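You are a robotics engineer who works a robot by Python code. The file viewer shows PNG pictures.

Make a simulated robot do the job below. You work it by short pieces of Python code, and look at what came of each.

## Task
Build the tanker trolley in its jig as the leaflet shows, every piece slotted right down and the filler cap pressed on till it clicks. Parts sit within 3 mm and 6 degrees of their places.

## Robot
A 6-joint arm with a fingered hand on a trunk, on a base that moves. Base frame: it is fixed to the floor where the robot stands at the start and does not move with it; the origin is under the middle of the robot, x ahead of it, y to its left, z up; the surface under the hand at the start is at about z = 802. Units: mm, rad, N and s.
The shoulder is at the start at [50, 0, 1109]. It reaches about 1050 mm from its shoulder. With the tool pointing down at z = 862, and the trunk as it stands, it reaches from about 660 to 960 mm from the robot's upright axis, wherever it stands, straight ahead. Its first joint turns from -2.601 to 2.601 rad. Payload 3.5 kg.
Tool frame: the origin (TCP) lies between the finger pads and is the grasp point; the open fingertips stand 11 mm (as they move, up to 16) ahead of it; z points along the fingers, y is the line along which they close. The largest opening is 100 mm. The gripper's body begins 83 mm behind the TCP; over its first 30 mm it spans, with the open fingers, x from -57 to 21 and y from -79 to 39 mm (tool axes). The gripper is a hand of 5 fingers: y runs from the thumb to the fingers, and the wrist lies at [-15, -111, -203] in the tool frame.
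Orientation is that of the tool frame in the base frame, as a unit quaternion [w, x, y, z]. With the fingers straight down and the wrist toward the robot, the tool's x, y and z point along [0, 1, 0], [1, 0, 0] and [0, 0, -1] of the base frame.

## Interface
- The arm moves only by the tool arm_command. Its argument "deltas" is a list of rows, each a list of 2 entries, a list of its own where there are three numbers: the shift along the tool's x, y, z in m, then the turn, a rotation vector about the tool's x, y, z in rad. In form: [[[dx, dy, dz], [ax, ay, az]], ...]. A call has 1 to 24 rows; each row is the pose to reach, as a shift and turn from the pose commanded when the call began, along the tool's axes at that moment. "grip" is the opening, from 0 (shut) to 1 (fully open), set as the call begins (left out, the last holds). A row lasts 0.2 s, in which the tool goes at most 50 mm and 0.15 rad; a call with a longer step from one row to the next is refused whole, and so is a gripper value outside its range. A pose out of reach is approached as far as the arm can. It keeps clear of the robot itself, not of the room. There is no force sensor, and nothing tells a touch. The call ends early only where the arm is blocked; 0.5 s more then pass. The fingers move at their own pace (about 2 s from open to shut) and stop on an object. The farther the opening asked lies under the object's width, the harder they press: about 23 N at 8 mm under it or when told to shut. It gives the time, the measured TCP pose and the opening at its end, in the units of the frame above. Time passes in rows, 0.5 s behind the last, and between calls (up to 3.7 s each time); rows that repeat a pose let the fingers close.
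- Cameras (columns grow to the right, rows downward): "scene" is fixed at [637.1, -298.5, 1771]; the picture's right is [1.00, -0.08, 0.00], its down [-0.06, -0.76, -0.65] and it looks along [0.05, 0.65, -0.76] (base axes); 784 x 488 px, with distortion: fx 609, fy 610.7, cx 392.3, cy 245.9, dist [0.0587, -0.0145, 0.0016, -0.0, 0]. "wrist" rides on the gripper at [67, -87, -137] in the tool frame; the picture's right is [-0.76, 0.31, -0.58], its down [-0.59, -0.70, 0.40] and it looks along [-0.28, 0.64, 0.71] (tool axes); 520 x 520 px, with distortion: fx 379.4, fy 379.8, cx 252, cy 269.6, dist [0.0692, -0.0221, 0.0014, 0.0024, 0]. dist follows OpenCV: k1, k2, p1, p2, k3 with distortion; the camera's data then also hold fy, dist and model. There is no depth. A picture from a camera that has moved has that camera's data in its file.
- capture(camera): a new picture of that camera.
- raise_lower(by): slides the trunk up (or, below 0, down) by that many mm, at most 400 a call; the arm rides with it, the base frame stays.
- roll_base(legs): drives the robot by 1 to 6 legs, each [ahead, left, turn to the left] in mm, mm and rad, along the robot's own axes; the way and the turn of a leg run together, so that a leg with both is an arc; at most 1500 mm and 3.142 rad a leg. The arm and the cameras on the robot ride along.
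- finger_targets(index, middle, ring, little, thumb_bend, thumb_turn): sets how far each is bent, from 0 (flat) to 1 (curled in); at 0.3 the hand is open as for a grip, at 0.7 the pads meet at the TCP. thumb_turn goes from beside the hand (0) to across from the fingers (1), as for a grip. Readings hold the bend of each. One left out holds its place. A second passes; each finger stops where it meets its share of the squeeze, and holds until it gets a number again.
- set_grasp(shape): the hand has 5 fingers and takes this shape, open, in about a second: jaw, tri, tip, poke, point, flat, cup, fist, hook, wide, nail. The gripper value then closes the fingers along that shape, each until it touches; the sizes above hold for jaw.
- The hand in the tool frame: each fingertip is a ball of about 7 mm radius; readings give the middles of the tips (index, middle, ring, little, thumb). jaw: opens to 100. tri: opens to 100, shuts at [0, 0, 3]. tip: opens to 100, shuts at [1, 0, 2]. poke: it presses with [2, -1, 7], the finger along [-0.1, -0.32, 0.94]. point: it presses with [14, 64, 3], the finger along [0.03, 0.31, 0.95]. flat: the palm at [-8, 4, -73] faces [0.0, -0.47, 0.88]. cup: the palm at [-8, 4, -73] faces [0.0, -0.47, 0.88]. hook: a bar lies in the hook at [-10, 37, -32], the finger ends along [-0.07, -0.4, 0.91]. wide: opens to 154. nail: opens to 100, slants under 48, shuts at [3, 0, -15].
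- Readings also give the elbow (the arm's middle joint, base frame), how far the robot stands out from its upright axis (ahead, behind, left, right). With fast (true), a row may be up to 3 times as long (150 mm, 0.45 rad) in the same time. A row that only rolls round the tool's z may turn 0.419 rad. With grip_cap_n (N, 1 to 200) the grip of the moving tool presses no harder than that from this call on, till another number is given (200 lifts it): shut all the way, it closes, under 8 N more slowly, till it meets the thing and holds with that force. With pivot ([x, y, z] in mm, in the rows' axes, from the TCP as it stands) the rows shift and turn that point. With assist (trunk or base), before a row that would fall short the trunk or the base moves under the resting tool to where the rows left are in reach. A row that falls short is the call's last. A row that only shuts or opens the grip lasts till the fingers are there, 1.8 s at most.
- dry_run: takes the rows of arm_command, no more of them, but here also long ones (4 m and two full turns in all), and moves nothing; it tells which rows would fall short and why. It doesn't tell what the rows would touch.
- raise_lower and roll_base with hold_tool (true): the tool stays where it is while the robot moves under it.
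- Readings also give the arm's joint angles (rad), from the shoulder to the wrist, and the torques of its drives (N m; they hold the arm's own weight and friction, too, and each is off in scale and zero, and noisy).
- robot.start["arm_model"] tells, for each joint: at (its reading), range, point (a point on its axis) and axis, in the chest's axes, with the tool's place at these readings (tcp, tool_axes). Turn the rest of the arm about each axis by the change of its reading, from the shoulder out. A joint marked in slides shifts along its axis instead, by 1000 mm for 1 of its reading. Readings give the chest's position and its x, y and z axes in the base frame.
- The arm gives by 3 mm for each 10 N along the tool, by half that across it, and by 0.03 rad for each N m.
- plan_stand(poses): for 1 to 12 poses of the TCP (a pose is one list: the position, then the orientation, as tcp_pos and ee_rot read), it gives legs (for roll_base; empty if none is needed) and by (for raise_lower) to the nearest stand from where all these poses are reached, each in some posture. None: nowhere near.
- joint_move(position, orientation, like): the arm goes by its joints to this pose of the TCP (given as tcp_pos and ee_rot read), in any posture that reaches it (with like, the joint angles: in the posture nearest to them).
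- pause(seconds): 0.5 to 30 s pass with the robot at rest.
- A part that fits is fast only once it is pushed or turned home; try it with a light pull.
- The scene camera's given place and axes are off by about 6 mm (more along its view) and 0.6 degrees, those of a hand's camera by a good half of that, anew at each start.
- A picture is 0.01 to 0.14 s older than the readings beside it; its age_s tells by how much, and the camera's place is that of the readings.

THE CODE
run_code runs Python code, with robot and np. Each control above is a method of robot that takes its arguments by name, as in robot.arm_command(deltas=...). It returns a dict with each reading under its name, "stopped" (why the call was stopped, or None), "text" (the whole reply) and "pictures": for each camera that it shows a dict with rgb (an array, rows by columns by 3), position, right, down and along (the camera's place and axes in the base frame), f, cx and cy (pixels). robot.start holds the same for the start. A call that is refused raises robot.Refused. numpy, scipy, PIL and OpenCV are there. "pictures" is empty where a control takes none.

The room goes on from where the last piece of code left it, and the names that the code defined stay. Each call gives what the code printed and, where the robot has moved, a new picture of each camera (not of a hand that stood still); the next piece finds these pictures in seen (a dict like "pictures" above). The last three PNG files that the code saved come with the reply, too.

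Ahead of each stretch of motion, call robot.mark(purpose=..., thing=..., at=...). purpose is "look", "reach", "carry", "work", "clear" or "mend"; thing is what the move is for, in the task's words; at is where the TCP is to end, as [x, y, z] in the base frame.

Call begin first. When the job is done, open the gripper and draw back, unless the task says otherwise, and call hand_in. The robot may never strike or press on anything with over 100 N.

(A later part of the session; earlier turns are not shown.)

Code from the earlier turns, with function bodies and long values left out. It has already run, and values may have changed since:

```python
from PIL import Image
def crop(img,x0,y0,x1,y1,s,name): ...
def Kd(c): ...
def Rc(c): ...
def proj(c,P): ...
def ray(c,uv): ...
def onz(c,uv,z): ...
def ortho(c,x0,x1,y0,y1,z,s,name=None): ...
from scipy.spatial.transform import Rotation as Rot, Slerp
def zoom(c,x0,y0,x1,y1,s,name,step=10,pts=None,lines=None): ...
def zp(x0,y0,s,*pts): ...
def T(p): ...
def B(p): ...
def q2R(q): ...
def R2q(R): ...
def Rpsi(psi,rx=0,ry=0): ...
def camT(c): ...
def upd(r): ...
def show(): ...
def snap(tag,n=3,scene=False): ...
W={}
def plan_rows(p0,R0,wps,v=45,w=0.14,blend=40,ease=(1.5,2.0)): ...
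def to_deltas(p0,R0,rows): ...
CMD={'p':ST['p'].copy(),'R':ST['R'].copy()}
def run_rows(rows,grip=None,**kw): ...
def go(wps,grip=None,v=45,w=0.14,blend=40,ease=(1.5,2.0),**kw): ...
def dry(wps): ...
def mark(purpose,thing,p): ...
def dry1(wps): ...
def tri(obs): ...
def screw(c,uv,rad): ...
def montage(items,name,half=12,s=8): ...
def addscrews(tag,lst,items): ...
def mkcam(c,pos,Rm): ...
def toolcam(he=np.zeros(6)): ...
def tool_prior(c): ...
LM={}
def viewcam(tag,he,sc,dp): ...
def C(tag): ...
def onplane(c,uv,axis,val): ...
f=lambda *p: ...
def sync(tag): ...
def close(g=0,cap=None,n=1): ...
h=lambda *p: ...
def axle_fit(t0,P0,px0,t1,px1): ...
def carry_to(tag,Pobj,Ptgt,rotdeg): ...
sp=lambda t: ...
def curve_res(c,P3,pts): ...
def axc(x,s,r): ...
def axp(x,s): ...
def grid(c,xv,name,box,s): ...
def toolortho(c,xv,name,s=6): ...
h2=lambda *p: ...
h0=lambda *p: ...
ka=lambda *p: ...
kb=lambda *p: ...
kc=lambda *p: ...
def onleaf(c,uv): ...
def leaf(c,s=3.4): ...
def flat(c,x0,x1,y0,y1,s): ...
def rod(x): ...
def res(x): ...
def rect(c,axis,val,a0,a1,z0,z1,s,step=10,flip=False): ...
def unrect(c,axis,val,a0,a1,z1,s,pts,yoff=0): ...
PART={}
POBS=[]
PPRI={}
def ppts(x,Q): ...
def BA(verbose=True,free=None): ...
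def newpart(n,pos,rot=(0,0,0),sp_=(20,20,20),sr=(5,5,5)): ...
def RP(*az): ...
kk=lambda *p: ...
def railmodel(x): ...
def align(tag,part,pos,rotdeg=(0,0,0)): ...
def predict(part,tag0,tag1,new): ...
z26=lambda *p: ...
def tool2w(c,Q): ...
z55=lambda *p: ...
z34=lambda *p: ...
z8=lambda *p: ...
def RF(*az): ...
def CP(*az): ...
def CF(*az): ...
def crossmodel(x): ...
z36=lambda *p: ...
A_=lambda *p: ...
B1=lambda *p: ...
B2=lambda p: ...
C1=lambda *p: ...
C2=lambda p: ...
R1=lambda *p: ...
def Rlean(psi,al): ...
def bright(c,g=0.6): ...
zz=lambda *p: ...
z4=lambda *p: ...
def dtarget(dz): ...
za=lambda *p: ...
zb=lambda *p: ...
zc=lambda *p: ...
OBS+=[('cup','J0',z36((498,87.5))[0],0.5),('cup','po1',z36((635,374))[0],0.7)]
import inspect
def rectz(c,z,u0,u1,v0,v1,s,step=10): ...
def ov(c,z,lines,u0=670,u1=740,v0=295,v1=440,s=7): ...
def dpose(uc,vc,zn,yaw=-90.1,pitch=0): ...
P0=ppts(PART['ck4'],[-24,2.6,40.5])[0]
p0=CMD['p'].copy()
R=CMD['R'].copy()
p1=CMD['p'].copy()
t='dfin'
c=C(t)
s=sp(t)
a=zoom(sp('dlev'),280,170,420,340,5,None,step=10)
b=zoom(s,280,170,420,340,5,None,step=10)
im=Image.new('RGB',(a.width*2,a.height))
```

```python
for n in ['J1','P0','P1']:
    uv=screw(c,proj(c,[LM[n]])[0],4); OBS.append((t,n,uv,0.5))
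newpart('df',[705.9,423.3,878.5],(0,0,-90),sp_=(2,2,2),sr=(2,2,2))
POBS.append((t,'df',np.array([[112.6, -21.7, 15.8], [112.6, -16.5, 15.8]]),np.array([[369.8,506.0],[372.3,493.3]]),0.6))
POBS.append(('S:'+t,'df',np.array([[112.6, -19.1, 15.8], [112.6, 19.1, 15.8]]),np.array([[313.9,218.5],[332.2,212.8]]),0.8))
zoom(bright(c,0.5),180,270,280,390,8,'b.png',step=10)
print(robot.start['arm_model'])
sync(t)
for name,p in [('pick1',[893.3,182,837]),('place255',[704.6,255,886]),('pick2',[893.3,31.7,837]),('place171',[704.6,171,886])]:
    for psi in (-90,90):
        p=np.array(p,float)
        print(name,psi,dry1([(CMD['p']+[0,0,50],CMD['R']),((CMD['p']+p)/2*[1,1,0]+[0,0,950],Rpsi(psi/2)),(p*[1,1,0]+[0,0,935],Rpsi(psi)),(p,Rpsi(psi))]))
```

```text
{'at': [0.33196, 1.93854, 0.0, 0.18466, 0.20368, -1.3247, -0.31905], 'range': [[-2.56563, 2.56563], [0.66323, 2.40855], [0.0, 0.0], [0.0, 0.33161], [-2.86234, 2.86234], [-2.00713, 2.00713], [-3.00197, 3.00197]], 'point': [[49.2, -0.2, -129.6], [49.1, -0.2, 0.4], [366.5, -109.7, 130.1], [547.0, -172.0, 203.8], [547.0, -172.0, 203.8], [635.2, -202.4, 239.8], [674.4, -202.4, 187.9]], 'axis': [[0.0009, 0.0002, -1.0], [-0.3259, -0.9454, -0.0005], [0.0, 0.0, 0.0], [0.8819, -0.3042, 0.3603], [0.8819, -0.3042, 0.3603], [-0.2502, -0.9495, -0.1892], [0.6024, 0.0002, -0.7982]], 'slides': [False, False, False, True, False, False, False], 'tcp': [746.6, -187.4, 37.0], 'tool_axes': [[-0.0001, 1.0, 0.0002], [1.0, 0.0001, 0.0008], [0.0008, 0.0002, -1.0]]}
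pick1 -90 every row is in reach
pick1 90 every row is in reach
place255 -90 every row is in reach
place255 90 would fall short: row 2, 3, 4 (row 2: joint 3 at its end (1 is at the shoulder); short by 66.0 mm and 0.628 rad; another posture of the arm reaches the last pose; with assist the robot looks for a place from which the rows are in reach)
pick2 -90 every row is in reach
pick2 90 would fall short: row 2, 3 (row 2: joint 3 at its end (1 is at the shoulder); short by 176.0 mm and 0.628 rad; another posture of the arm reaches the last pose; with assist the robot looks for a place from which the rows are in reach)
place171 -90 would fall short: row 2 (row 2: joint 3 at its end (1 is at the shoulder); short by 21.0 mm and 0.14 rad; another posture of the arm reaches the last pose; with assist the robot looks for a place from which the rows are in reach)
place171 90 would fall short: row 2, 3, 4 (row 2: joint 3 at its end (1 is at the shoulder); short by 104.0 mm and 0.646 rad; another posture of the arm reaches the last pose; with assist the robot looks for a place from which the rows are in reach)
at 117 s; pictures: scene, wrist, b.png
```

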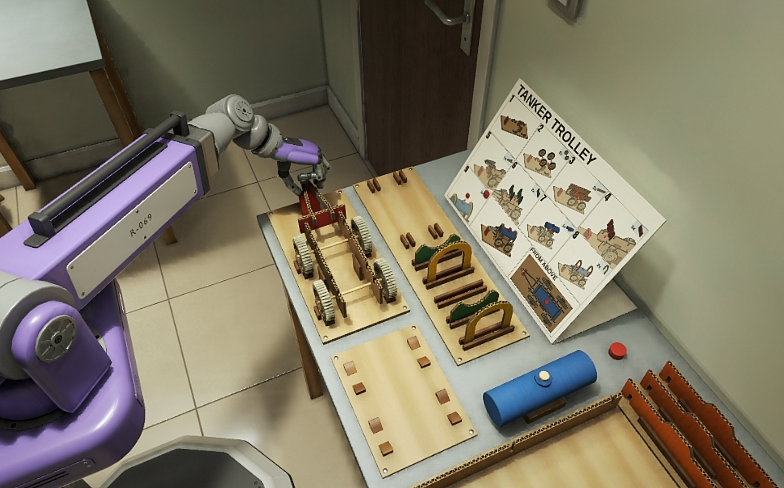

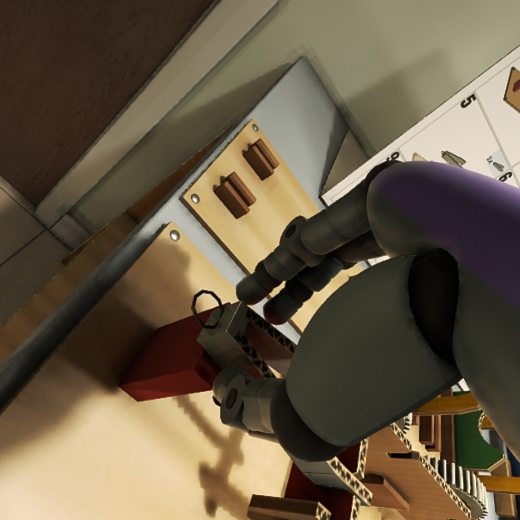

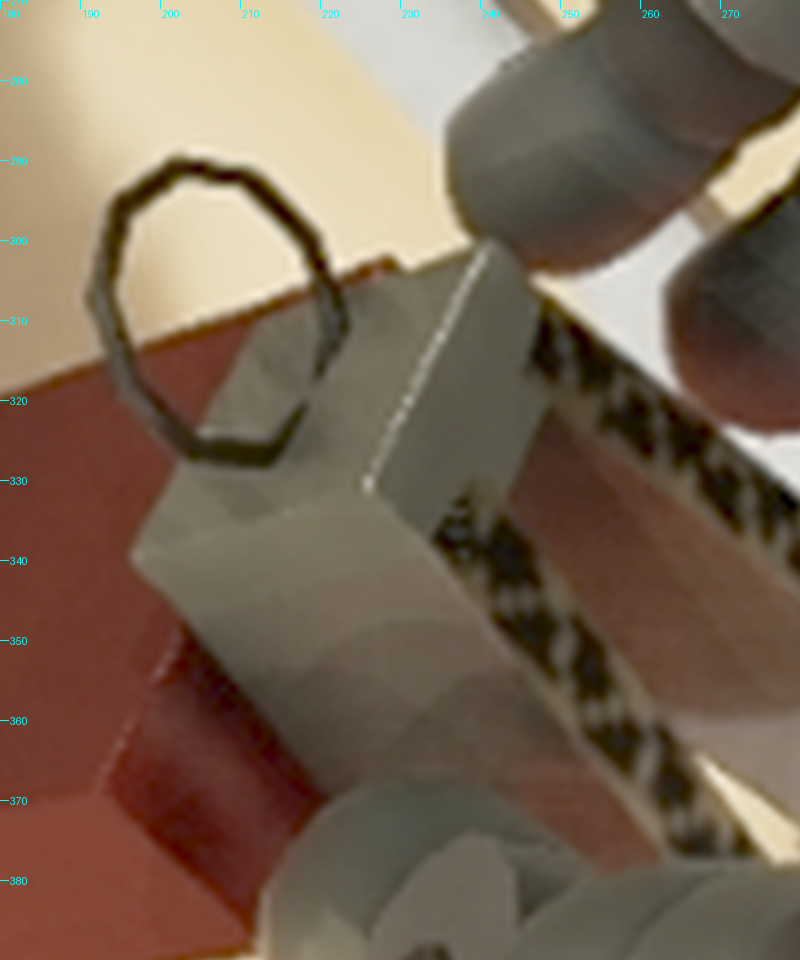

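```python
POBS.append((t,'df',np.array([[0.0, 9.0, 15.8], [0.0, -9.0, 15.8], [0.0, -9.0, -3.3], [-8.1, 0.0, 6.4], [0.0, 9.0, -3.3]]),np.array([[241.5, 299.5], [225.8, 331.0], [196.0, 339.4], [207.0, 309.0], [212.5, 310.3]]),0.7))
BA(free=[t,'df']); sync(t)
print(Rot.from_rotvec(PART['df'][3:]).as_euler('xyz',degrees=True),ppts(PART['df'],[[99.95,-19.1,15.8],[99.95,19.1,15.8],[0,0,-3.3]]))
for k in ['cpre','cgrip','cin','cup']:
    r_=W[k]['r']; print(k,C(k)['tp'],{a:np.round(r_[a],2).tolist() for a in r_ if 'finger' in a or 'grip' in a or 'open' in a})
```

```text
S:dfin df [0.6, 0.2, 0.5, 0.1]
dfin df [0.7, -0.3, -0.7, 0.5]
dfin df [-0.1, -0.1, -0.1, 0.3, 0.2, 1.1, -0.4, -1.5, 0.5, -0.3]
cost 7.3
views {'dfin': [-0.5, -0.8, 0.1]}
df [705.4 423.6 878. ] [-0.8, 0.31, -89.66] sd [0.8 0.6 0.9] [0.62, 0.78, 0.33]
[ -0.7  -0.3 -89.7] [[687.  323.6 894.6]
 [725.2 323.8 894.1]
 [705.3 423.6 874.7]]
cpre [894.6  79.5 880.7] {'grip_width': 14.0, 'fingertips': [[7.4, 13.8, 3.8], [-8.8, 15.1, 4.2], [-22.5, -16.7, -40.6], [-33.3, -16.9, -49.0], [0.0, -15.4, 2.8]]}
cgrip [892.9  82.6 838.6] {'grip_width': 1.1, 'fingertips': [[7.2, 7.1, 2.0], [-8.2, 6.7, 3.6], [-22.4, -19.6, -52.5], [-31.5, -17.8, -61.5], [0.4, -9.0, 1.4]]}
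cin [705.4 323.8 887.5] {'grip_width': 0.1, 'fingertips': [[9.4, 7.1, 1.9], [-5.9, 6.1, 4.3], [-21.0, -18.8, -55.1], [-32.1, -17.4, -62.9], [1.3, -8.7, 2.4]]}
cup [706.2 324.5 932. ] {'grip_width': 16.4, 'fingertips': [[9.3, 14.7, 3.3], [-9.5, 14.2, 3.2], [-23.4, -15.8, -40.4], [-32.4, -16.0, -49.2], [0.2, -14.5, 3.3]]}
at 117 s; pictures: none, as the robot has not moved
```

```python
p0=CMD['p'].copy(); R0=CMD['R'].copy()
pre=np.array([897.0,182.0,888.0]); Rm=Rpsi(-90)
wps=[(p0+[0,4,22],R0,14),(p0+[15,0,55],R0),(np.array([880,200,950.]),Rpsi(-84)),(pre+[0,0,35],Rm),(pre,Rm,22)]
print(dry1(wps))
mark('clear','drawbar',p0+[15,0,55])
rows=plan_rows(CMD['p'],CMD['R'],wps,45,0.14,40,(1.5,2.0)); print(len(rows),[np.round(r_[0]).tolist() for r_ in rows])
```

```text
every row is in reach
18 [[707.0, 408.0, 896.0], [709.0, 410.0, 910.0], [719.0, 406.0, 932.0], [733.0, 393.0, 946.0], [747.0, 375.0, 947.0], [761.0, 357.0, 947.0], [775.0, 338.0, 947.0], [789.0, 320.0, 948.0], [803.0, 302.0, 948.0], [817.0, 283.0, 948.0], [831.0, 265.0, 949.0], [845.0, 247.0, 949.0], [859.0, 228.0, 949.0], [873.0, 210.0, 948.0], [888.0, 192.0, 934.0], [896.0, 183.0, 910.0], [897.0, 182.0, 893.0], [897.0, 182.0, 888.0]]
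at 117 s; pictures: scene, wrist
```

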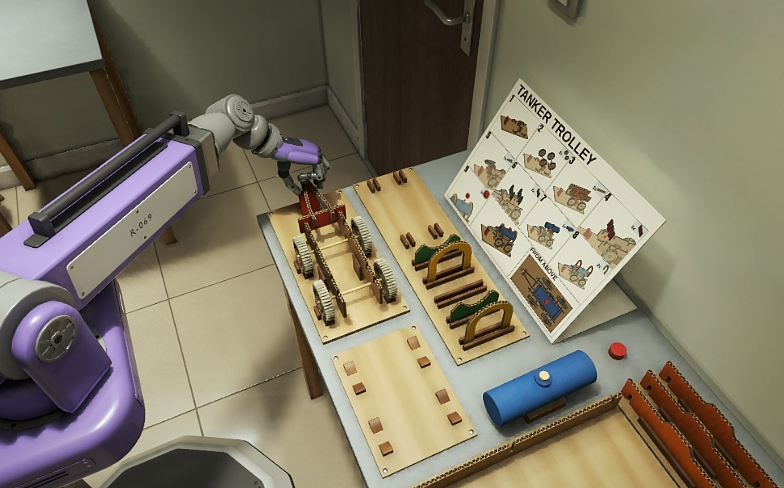

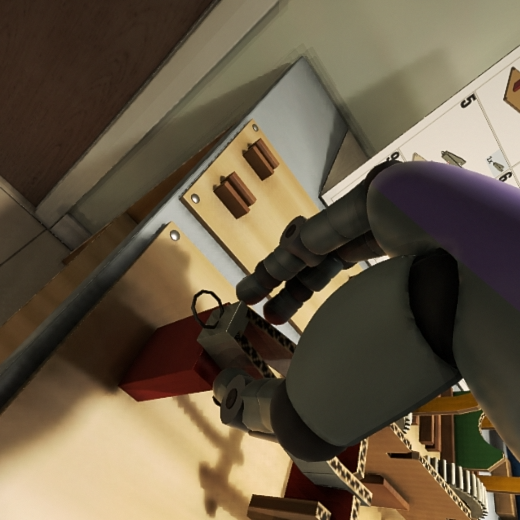

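```python
mark('reach','saddle',pre)
r=run_rows(rows)
show()
t='sapre'; snap(t,4,True); W[t]['sig']=(1.2,0.002)
c=C(t); s=sp(t)
names=[n for n in LM]; uv=proj(c,[LM[n] for n in names])
print({n:np.round(a,1).tolist() for n,a in zip(names,uv) if 0<a[0]<520 and 0<a[1]<520})
zoom(bright(c,0.8),0,0,520,520,2,'a.png',step=20,pts=uv)
```

```text
err p [ 0.8  0.2 -1.5] rot(deg, table axes) [-0.25, -0.07, 0.01]
tcp [897.8 182.2 886.5] psi -89.99 zaxis [0.0013, -0.0043, -1.0] grip 30.3 tri stopped None t 120.9
  q [-0.332, 1.461, 0.0, 0.209, -0.611, -1.677, 1.904] tq [1.26, 11.7, 1.07, -2.45, -0.79, -0.27, -0.15] base [150.3, 131.1, 0.346] chest [151.4, 129.3, 1164.9]
  tips [[9.1, 21.7, 4.4], [-7.7, 21.8, 4.9], [-22.8, -16.2, -40.5], [-32.5, -15.6, -48.7], [0.3, -24.1, 2.7]] bend [0.58, 0.58, 0.94, 0.96, 0.58, 1.0]
{'A0': [457.4, 403.4], 'A2': [373.5, 178.3], 'A3': [451.3, 252.6], 'J2': [338.2, 356.3], 'J3': [465.7, 453.0], 'P2': [225.6, 124.5], 'P3': [329.0, 216.8], 'c3': [463.0, 472.6], 'c4': [449.1, 462.2], 'A1': [346.3, 315.0], 'h1': [209.0, 508.0], 'h3': [252.3, 404.8], 'k1': [275.1, 339.6], 'k2': [290.8, 289.4], 'k3': [305.5, 247.8]}
at 121 s; pictures: scene, wrist, a.png
```

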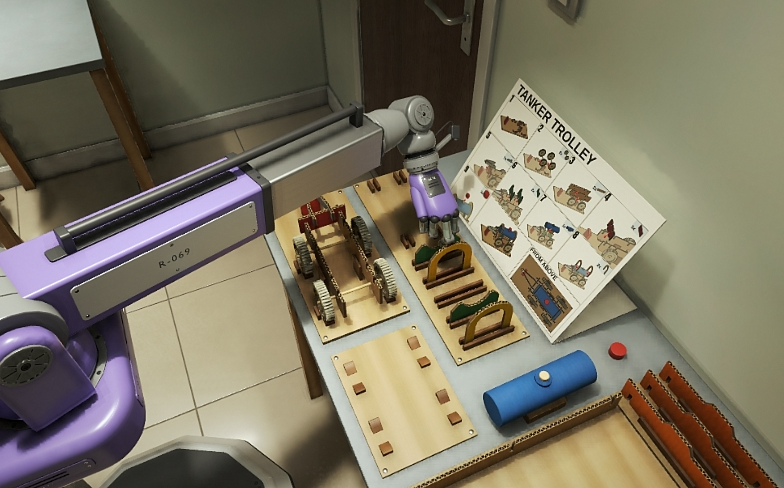

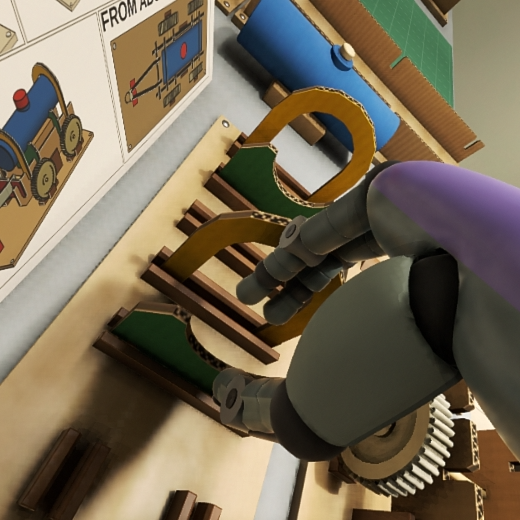

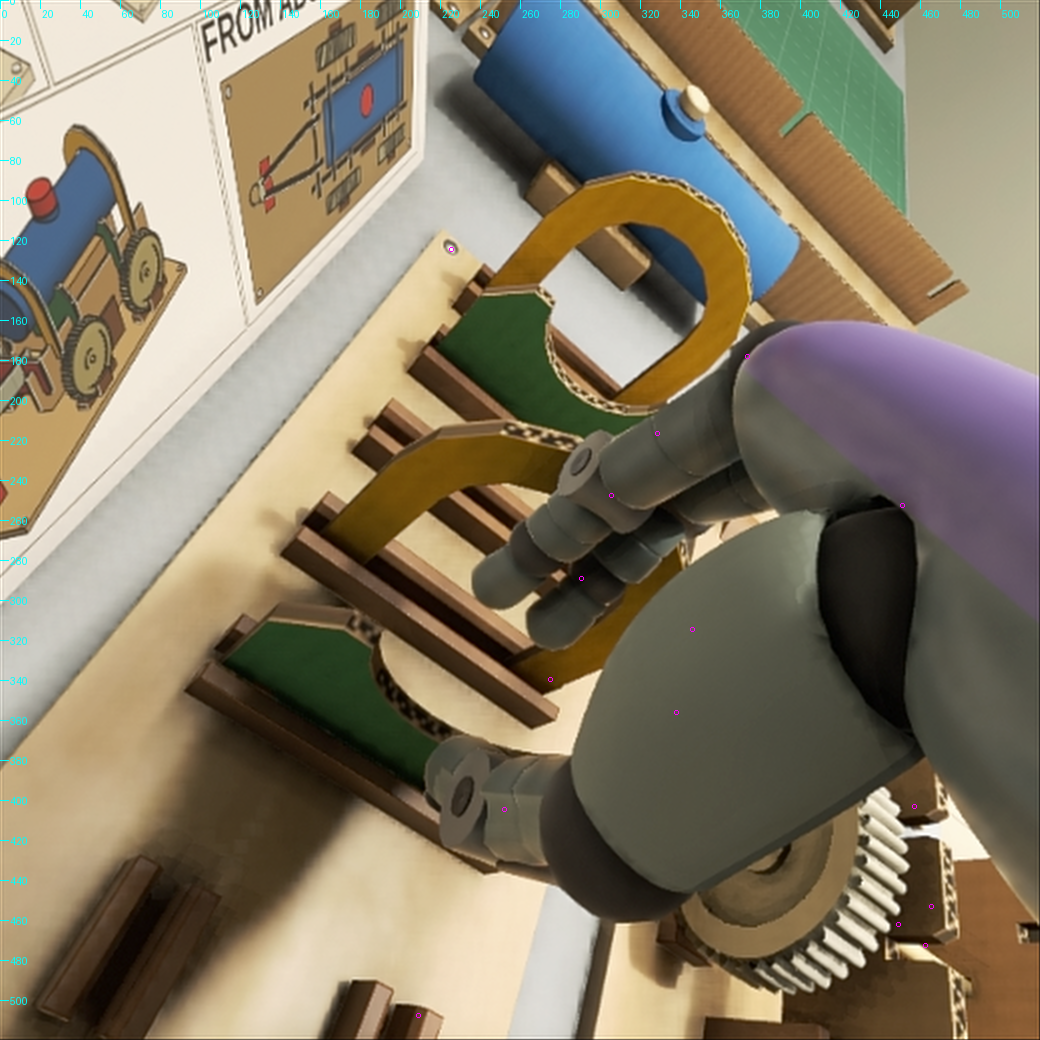

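```python
uv=screw(c,proj(c,[LM['P2']])[0],4.5); print(uv,proj(c,[LM['P2']]))
OBS.append((t,'P2',uv,0.5)); BA(free=[t]); c=C(t); print(c['tp'],c['position'])
a=rect(bright(c,0.7),1,184.6,955,830,800,880,8); b=rect(bright(c,0.7),1,34.3,955,830,800,880,8)
Image.fromarray(np.vstack([a,b])).save('a.png')
a=rect(bright(c,0.7),1,134.6,955,830,800,915,5); b=rect(bright(c,0.7),1,-15.7,955,830,800,915,5)
Image.fromarray(np.hstack([a,b])).save('b.png')
zoom(bright(c,0.7),80,280,260,440,5.5,'c.png',step=10)
```

```text
[225.2 122.9] [[225.6 124.5]]
cost 0.5
views {'sapre': [-0.9, 0.4, -0.6]}
[896.7 182.4 885.6] [ 961.8  268.5 1016.3]
at 121 s; pictures: a.png, b.png, c.png
```

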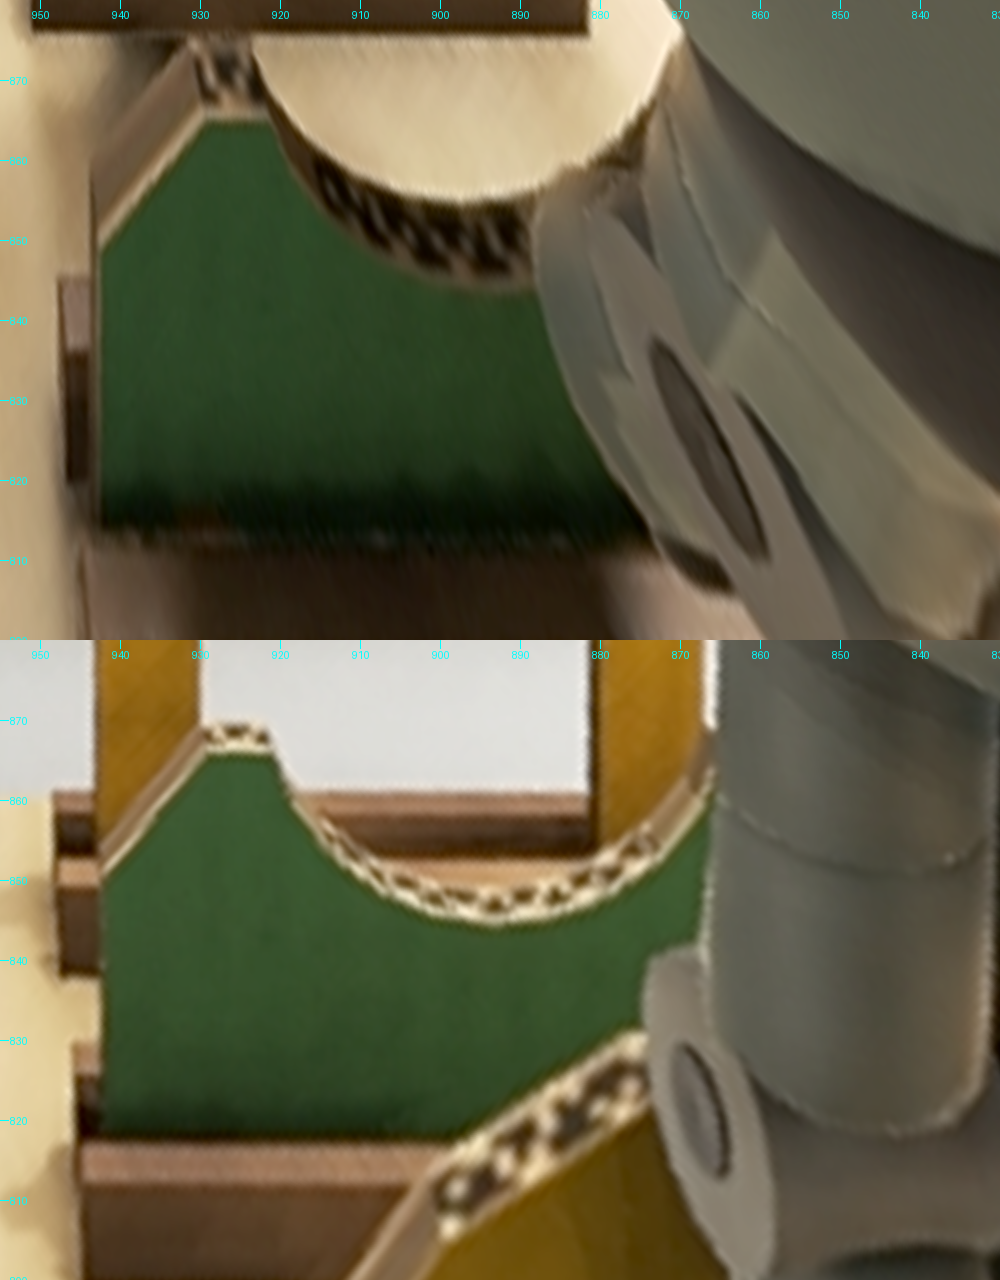

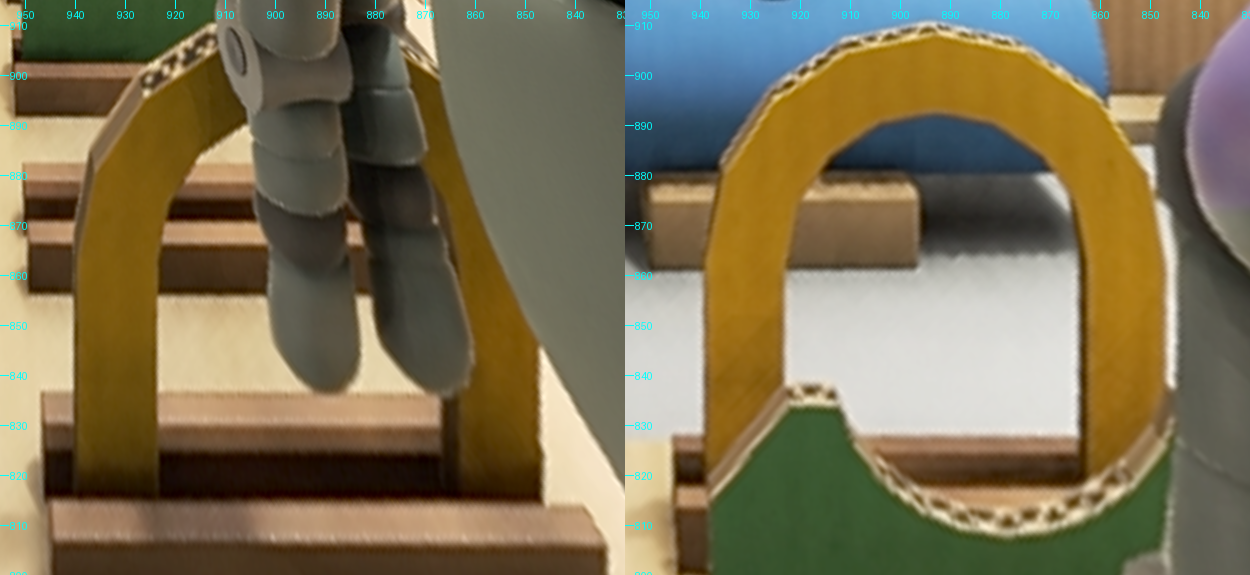

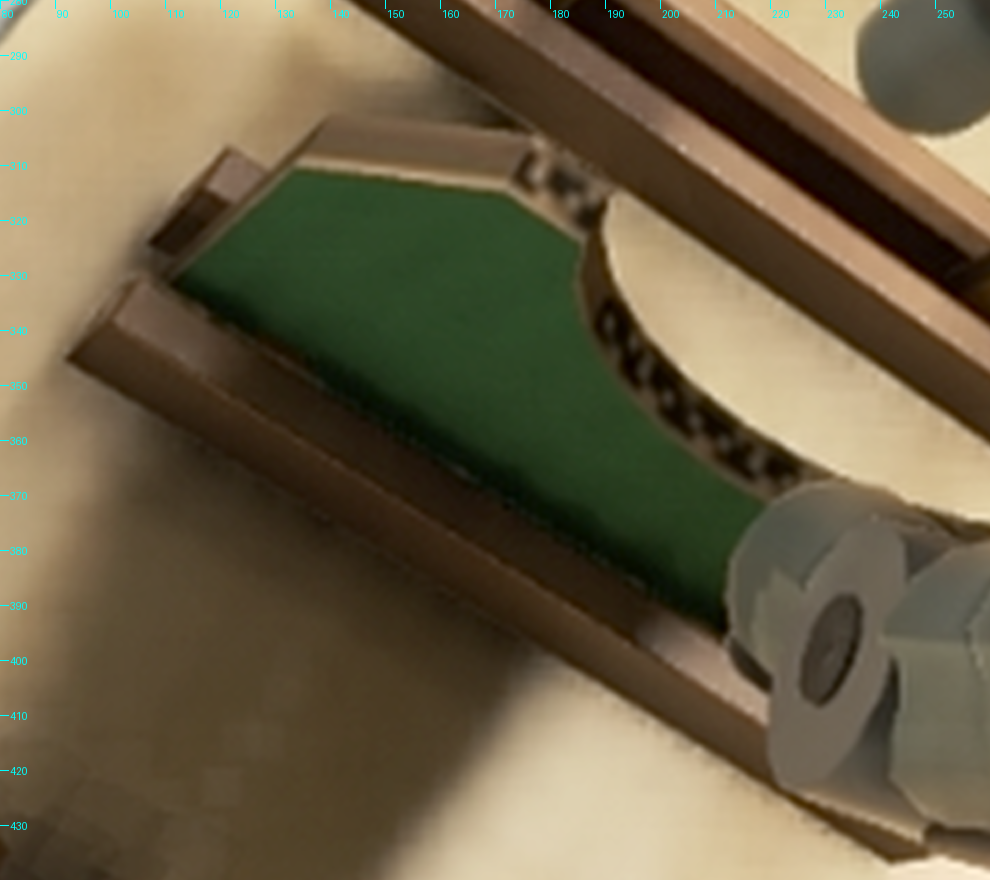

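```python
sync(t)
g=np.array([897.3,182.6,837.0]); mark('reach','saddle',g)
r=go([(g+[0,0,22],Rm,12),(g,Rm,12)],grip=0.14,blend=3)
show()
r=close(0,16,n=6)
show()
t='sagrip'; snap(t,3,True); W[t]['sig']=(1.2,0.002)
c=C(t)
zoom(bright(c,0.7),80,200,340,440,4,'c.png',step=10)
```

```text
err p [2.  0.5 1.5] rot(deg, table axes) [0.49, 0.15, 0.01]
tcp [899.3 183.1 838.5] psi -89.99 zaxis [-0.0026, 0.0086, -1.0] grip 15.3 tri stopped None t 122.6
  q [-0.328, 1.393, 0.0, 0.216, -0.597, -1.62, 1.939] tq [0.82, 11.85, 1.03, -3.91, -0.74, -0.39, -0.16] base [150.3, 131.1, 0.346] chest [151.4, 129.3, 1164.9]
  tips [[8.7, 14.1, 3.8], [-9.1, 13.8, 4.4], [-23.0, -16.0, -40.7], [-32.5, -15.6, -48.7], [0.6, -14.7, 2.9]] bend [0.65, 0.64, 0.93, 0.96, 0.64, 1.0]
err p [2.  0.6 1.2] rot(deg, table axes) [0.49, 0.15, 0.01]
tcp [899.3 183.2 838.2] psi -89.99 zaxis [-0.0026, 0.0086, -1.0] grip 4.4 tri stopped None t 125.0
  q [-0.33, 1.393, 0.0, 0.216, -0.597, -1.62, 1.939] tq [0.5, 12.27, 1.11, -3.18, -0.65, -0.2, -0.22] base [150.3, 131.1, 0.346] chest [151.4, 129.2, 1164.9]
  tips [[9.6, 7.9, 1.8], [-5.9, 7.5, 3.6], [-23.2, -20.0, -52.0], [-31.1, -18.2, -61.0], [1.6, -7.8, 1.5]] bend [0.7, 0.69, 1.0, 1.0, 0.7, 1.0]
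at 125 s; pictures: scene, wrist, c.png
```

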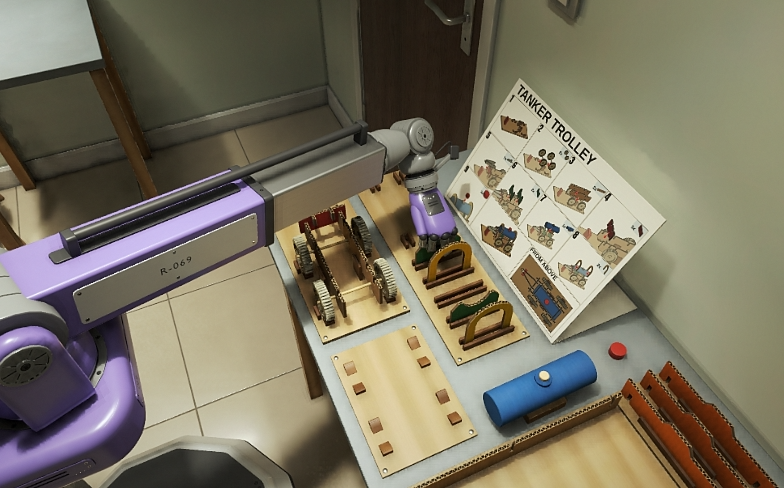

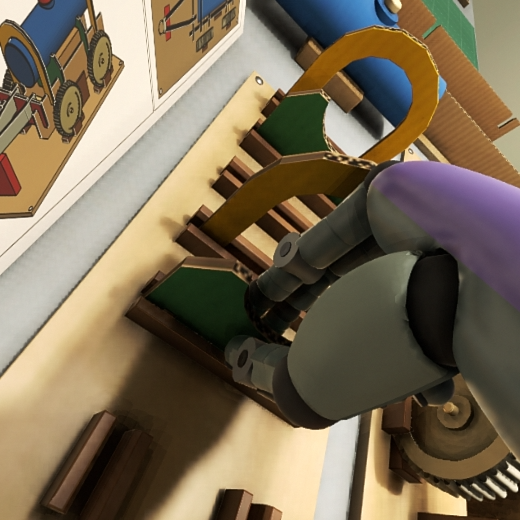

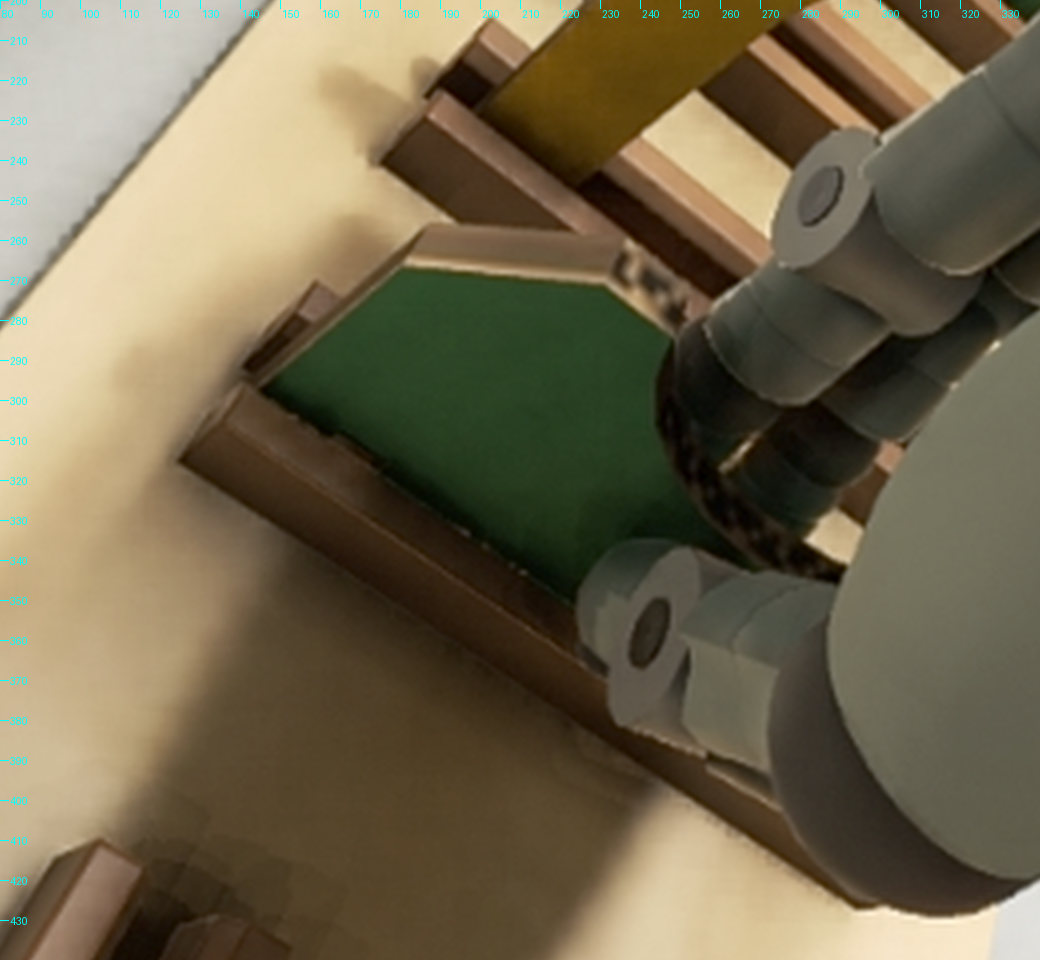

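```python
uv=screw(c,proj(c,[LM['P2']])[0],4.5); OBS.append((t,'P2',uv,0.5))
SQ=np.array([[48.7,2.6,43.9],[48.7,-2.6,43.9],[35.8,2.6,59.2],[35.8,-2.6,59.2],[27.6,2.6,59.2],[27.6,-2.6,59.2]])
p0=CMD['p'].copy()
hov=np.array([708.5,255.0,924.0]); mark('carry','saddle',[709.5,255,887.6])
wps=[(p0+[0,0,14],Rm,7),(p0+[0,3,60],Rm),(np.array([850,205,945.]),Rm),(hov+[12,0,18],Rm),(hov,Rm,12)]
print(dry1(wps))
r=go(wps,blend=30)
show()
t='saover'; snap(t,4,True); W[t]['sig']=(1.2,0.002)
c=C(t); s=sp(t)
names=[n for n in LM]; uv=proj(c,[LM[n] for n in names])
print({n:np.round(a,1).tolist() for n,a in zip(names,uv) if 0<a[0]<520 and 0<a[1]<520})
zoom(bright(c,0.8),0,0,520,520,2,'a.png',step=20,pts=uv)
zoom(s,280,170,420,340,6,'b.png',step=10)
```

```text
every row is in reach
err p [0.4 0.6 2. ] rot(deg, table axes) [0.49, 0.15, 0.01]
tcp [708.9 255.6 926. ] psi -89.99 zaxis [-0.0026, 0.0086, -1.0] grip 1.5 tri stopped None t 128.2
  q [-0.569, 1.506, 0.0, 0.066, -0.545, -1.843, 2.08] tq [1.13, 9.27, 1.17, -1.54, -0.67, -0.58, -0.2] base [150.3, 131.1, 0.346] chest [150.9, 129.4, 1164.9]
  tips [[7.2, 7.0, 1.6], [-8.8, 6.6, 4.3], [-22.8, -20.5, -55.3], [-32.4, -17.2, -63.1], [-0.4, -9.2, 3.1]] bend [0.7, 0.7, 1.0, 1.0, 0.69, 1.0]
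{'A0': [306.5, 251.8], 'A2': [260.5, 64.5], 'A3': [342.2, 146.4], 'J2': [166.1, 176.1], 'J3': [300.3, 284.1], 'P3': [191.7, 76.3], 'g1': [240.6, 345.5], 'c1': [245.3, 419.3], 'c2': [226.5, 407.0], 'g2': [222.5, 332.9], 'c3': [290.0, 294.1], 'c4': [275.7, 282.8], 'g3': [166.8, 294.0], 'A1': [189.5, 153.2], 'h3': [46.7, 179.9], 'g4': [141.8, 333.3], 'k1': [90.4, 143.0], 'k2': [123.7, 114.4], 'k3': [152.3, 89.2]}
at 128 s; pictures: scene, wrist, a.png, b.png
```

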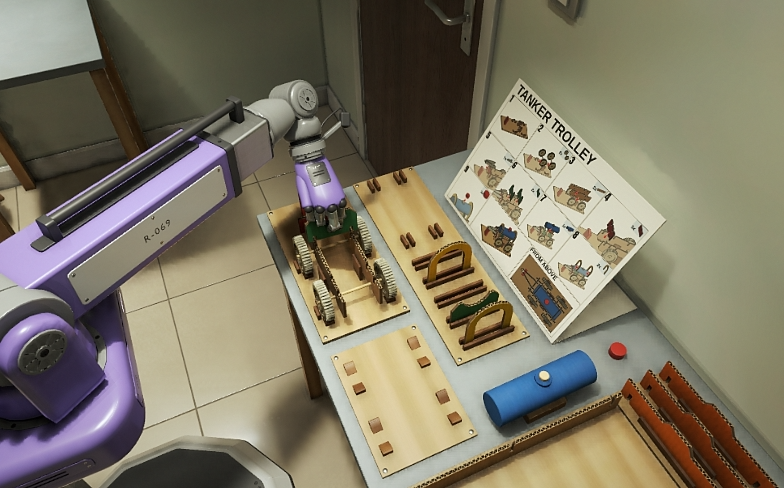

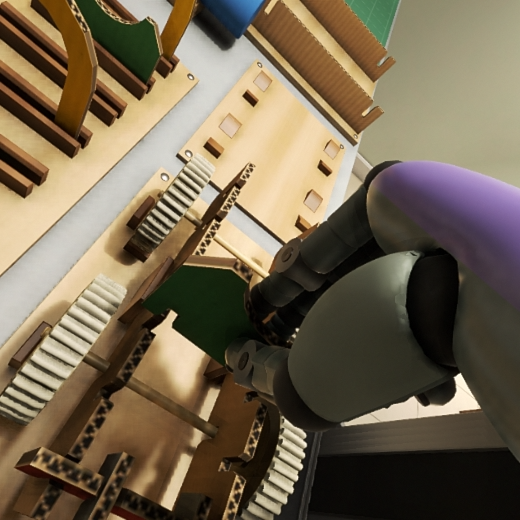

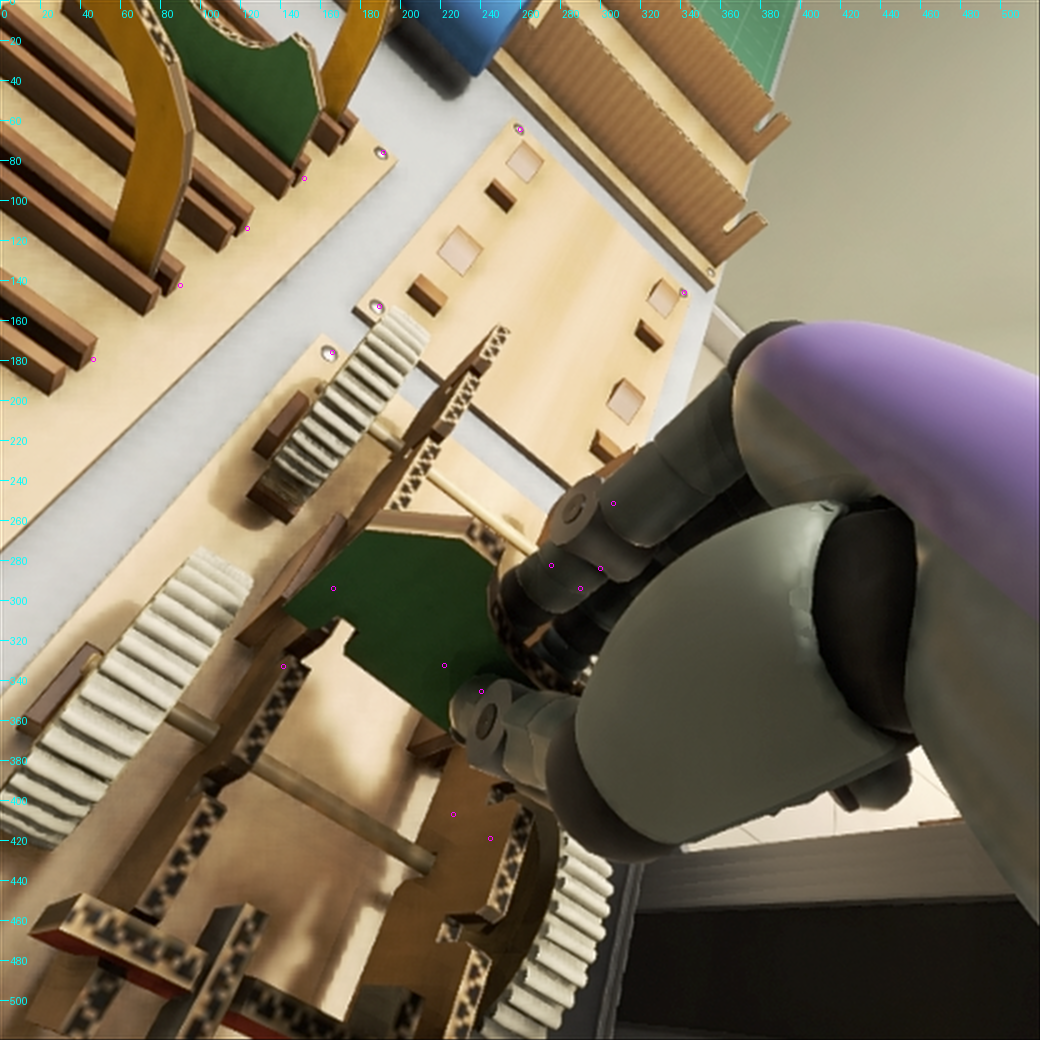

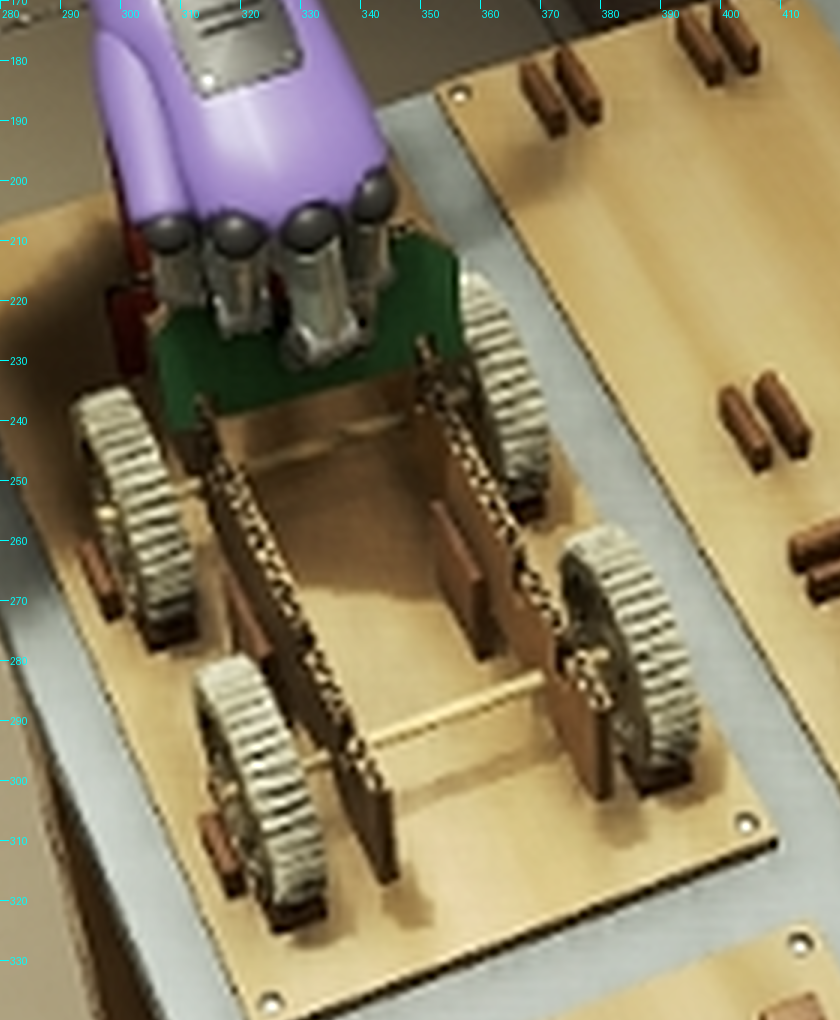

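```python
for n,rad in [('J2',5),('A1',4.5),('A2',3.5),('A3',3),('P3',4.5)]:
    uv=screw(c,proj(c,[LM[n]])[0],rad); OBS.append((t,n,uv,0.5)); print(n,uv,proj(c,[LM[n]])[0])
BA(free=[t]); c=C(t)
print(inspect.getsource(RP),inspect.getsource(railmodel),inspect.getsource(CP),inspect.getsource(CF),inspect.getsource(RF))
L=[proj(c,l) for k in ('r1d','r2d') for l in railmodel(PART[k])]
zoom(bright(c,0.7),130,240,260,370,8,'a.png',step=10)
zoom(bright(c,0.7),90,340,270,490,6,'b.png',step=10,lines=L)
zoom(bright(c,0.7),170,150,280,270,8,'c.png',step=10,lines=L)
```

```text
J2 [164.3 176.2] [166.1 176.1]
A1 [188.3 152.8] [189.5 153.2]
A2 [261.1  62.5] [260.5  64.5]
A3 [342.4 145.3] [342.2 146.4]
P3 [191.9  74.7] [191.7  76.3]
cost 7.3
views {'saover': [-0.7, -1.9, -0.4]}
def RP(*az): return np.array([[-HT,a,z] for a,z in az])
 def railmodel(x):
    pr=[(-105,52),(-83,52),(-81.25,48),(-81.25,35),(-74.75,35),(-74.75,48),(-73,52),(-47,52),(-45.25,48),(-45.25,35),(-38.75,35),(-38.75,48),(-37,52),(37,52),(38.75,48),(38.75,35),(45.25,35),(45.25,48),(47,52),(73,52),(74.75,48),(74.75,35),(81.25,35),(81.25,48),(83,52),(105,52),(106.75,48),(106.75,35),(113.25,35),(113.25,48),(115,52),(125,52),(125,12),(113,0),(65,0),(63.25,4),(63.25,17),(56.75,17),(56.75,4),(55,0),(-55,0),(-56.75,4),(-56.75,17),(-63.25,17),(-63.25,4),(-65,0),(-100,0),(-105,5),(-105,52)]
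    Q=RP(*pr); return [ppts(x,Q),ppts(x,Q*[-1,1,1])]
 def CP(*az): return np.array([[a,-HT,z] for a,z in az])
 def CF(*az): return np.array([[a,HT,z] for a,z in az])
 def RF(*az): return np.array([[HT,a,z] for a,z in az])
at 128 s; pictures: a.png, b.png, c.png
```

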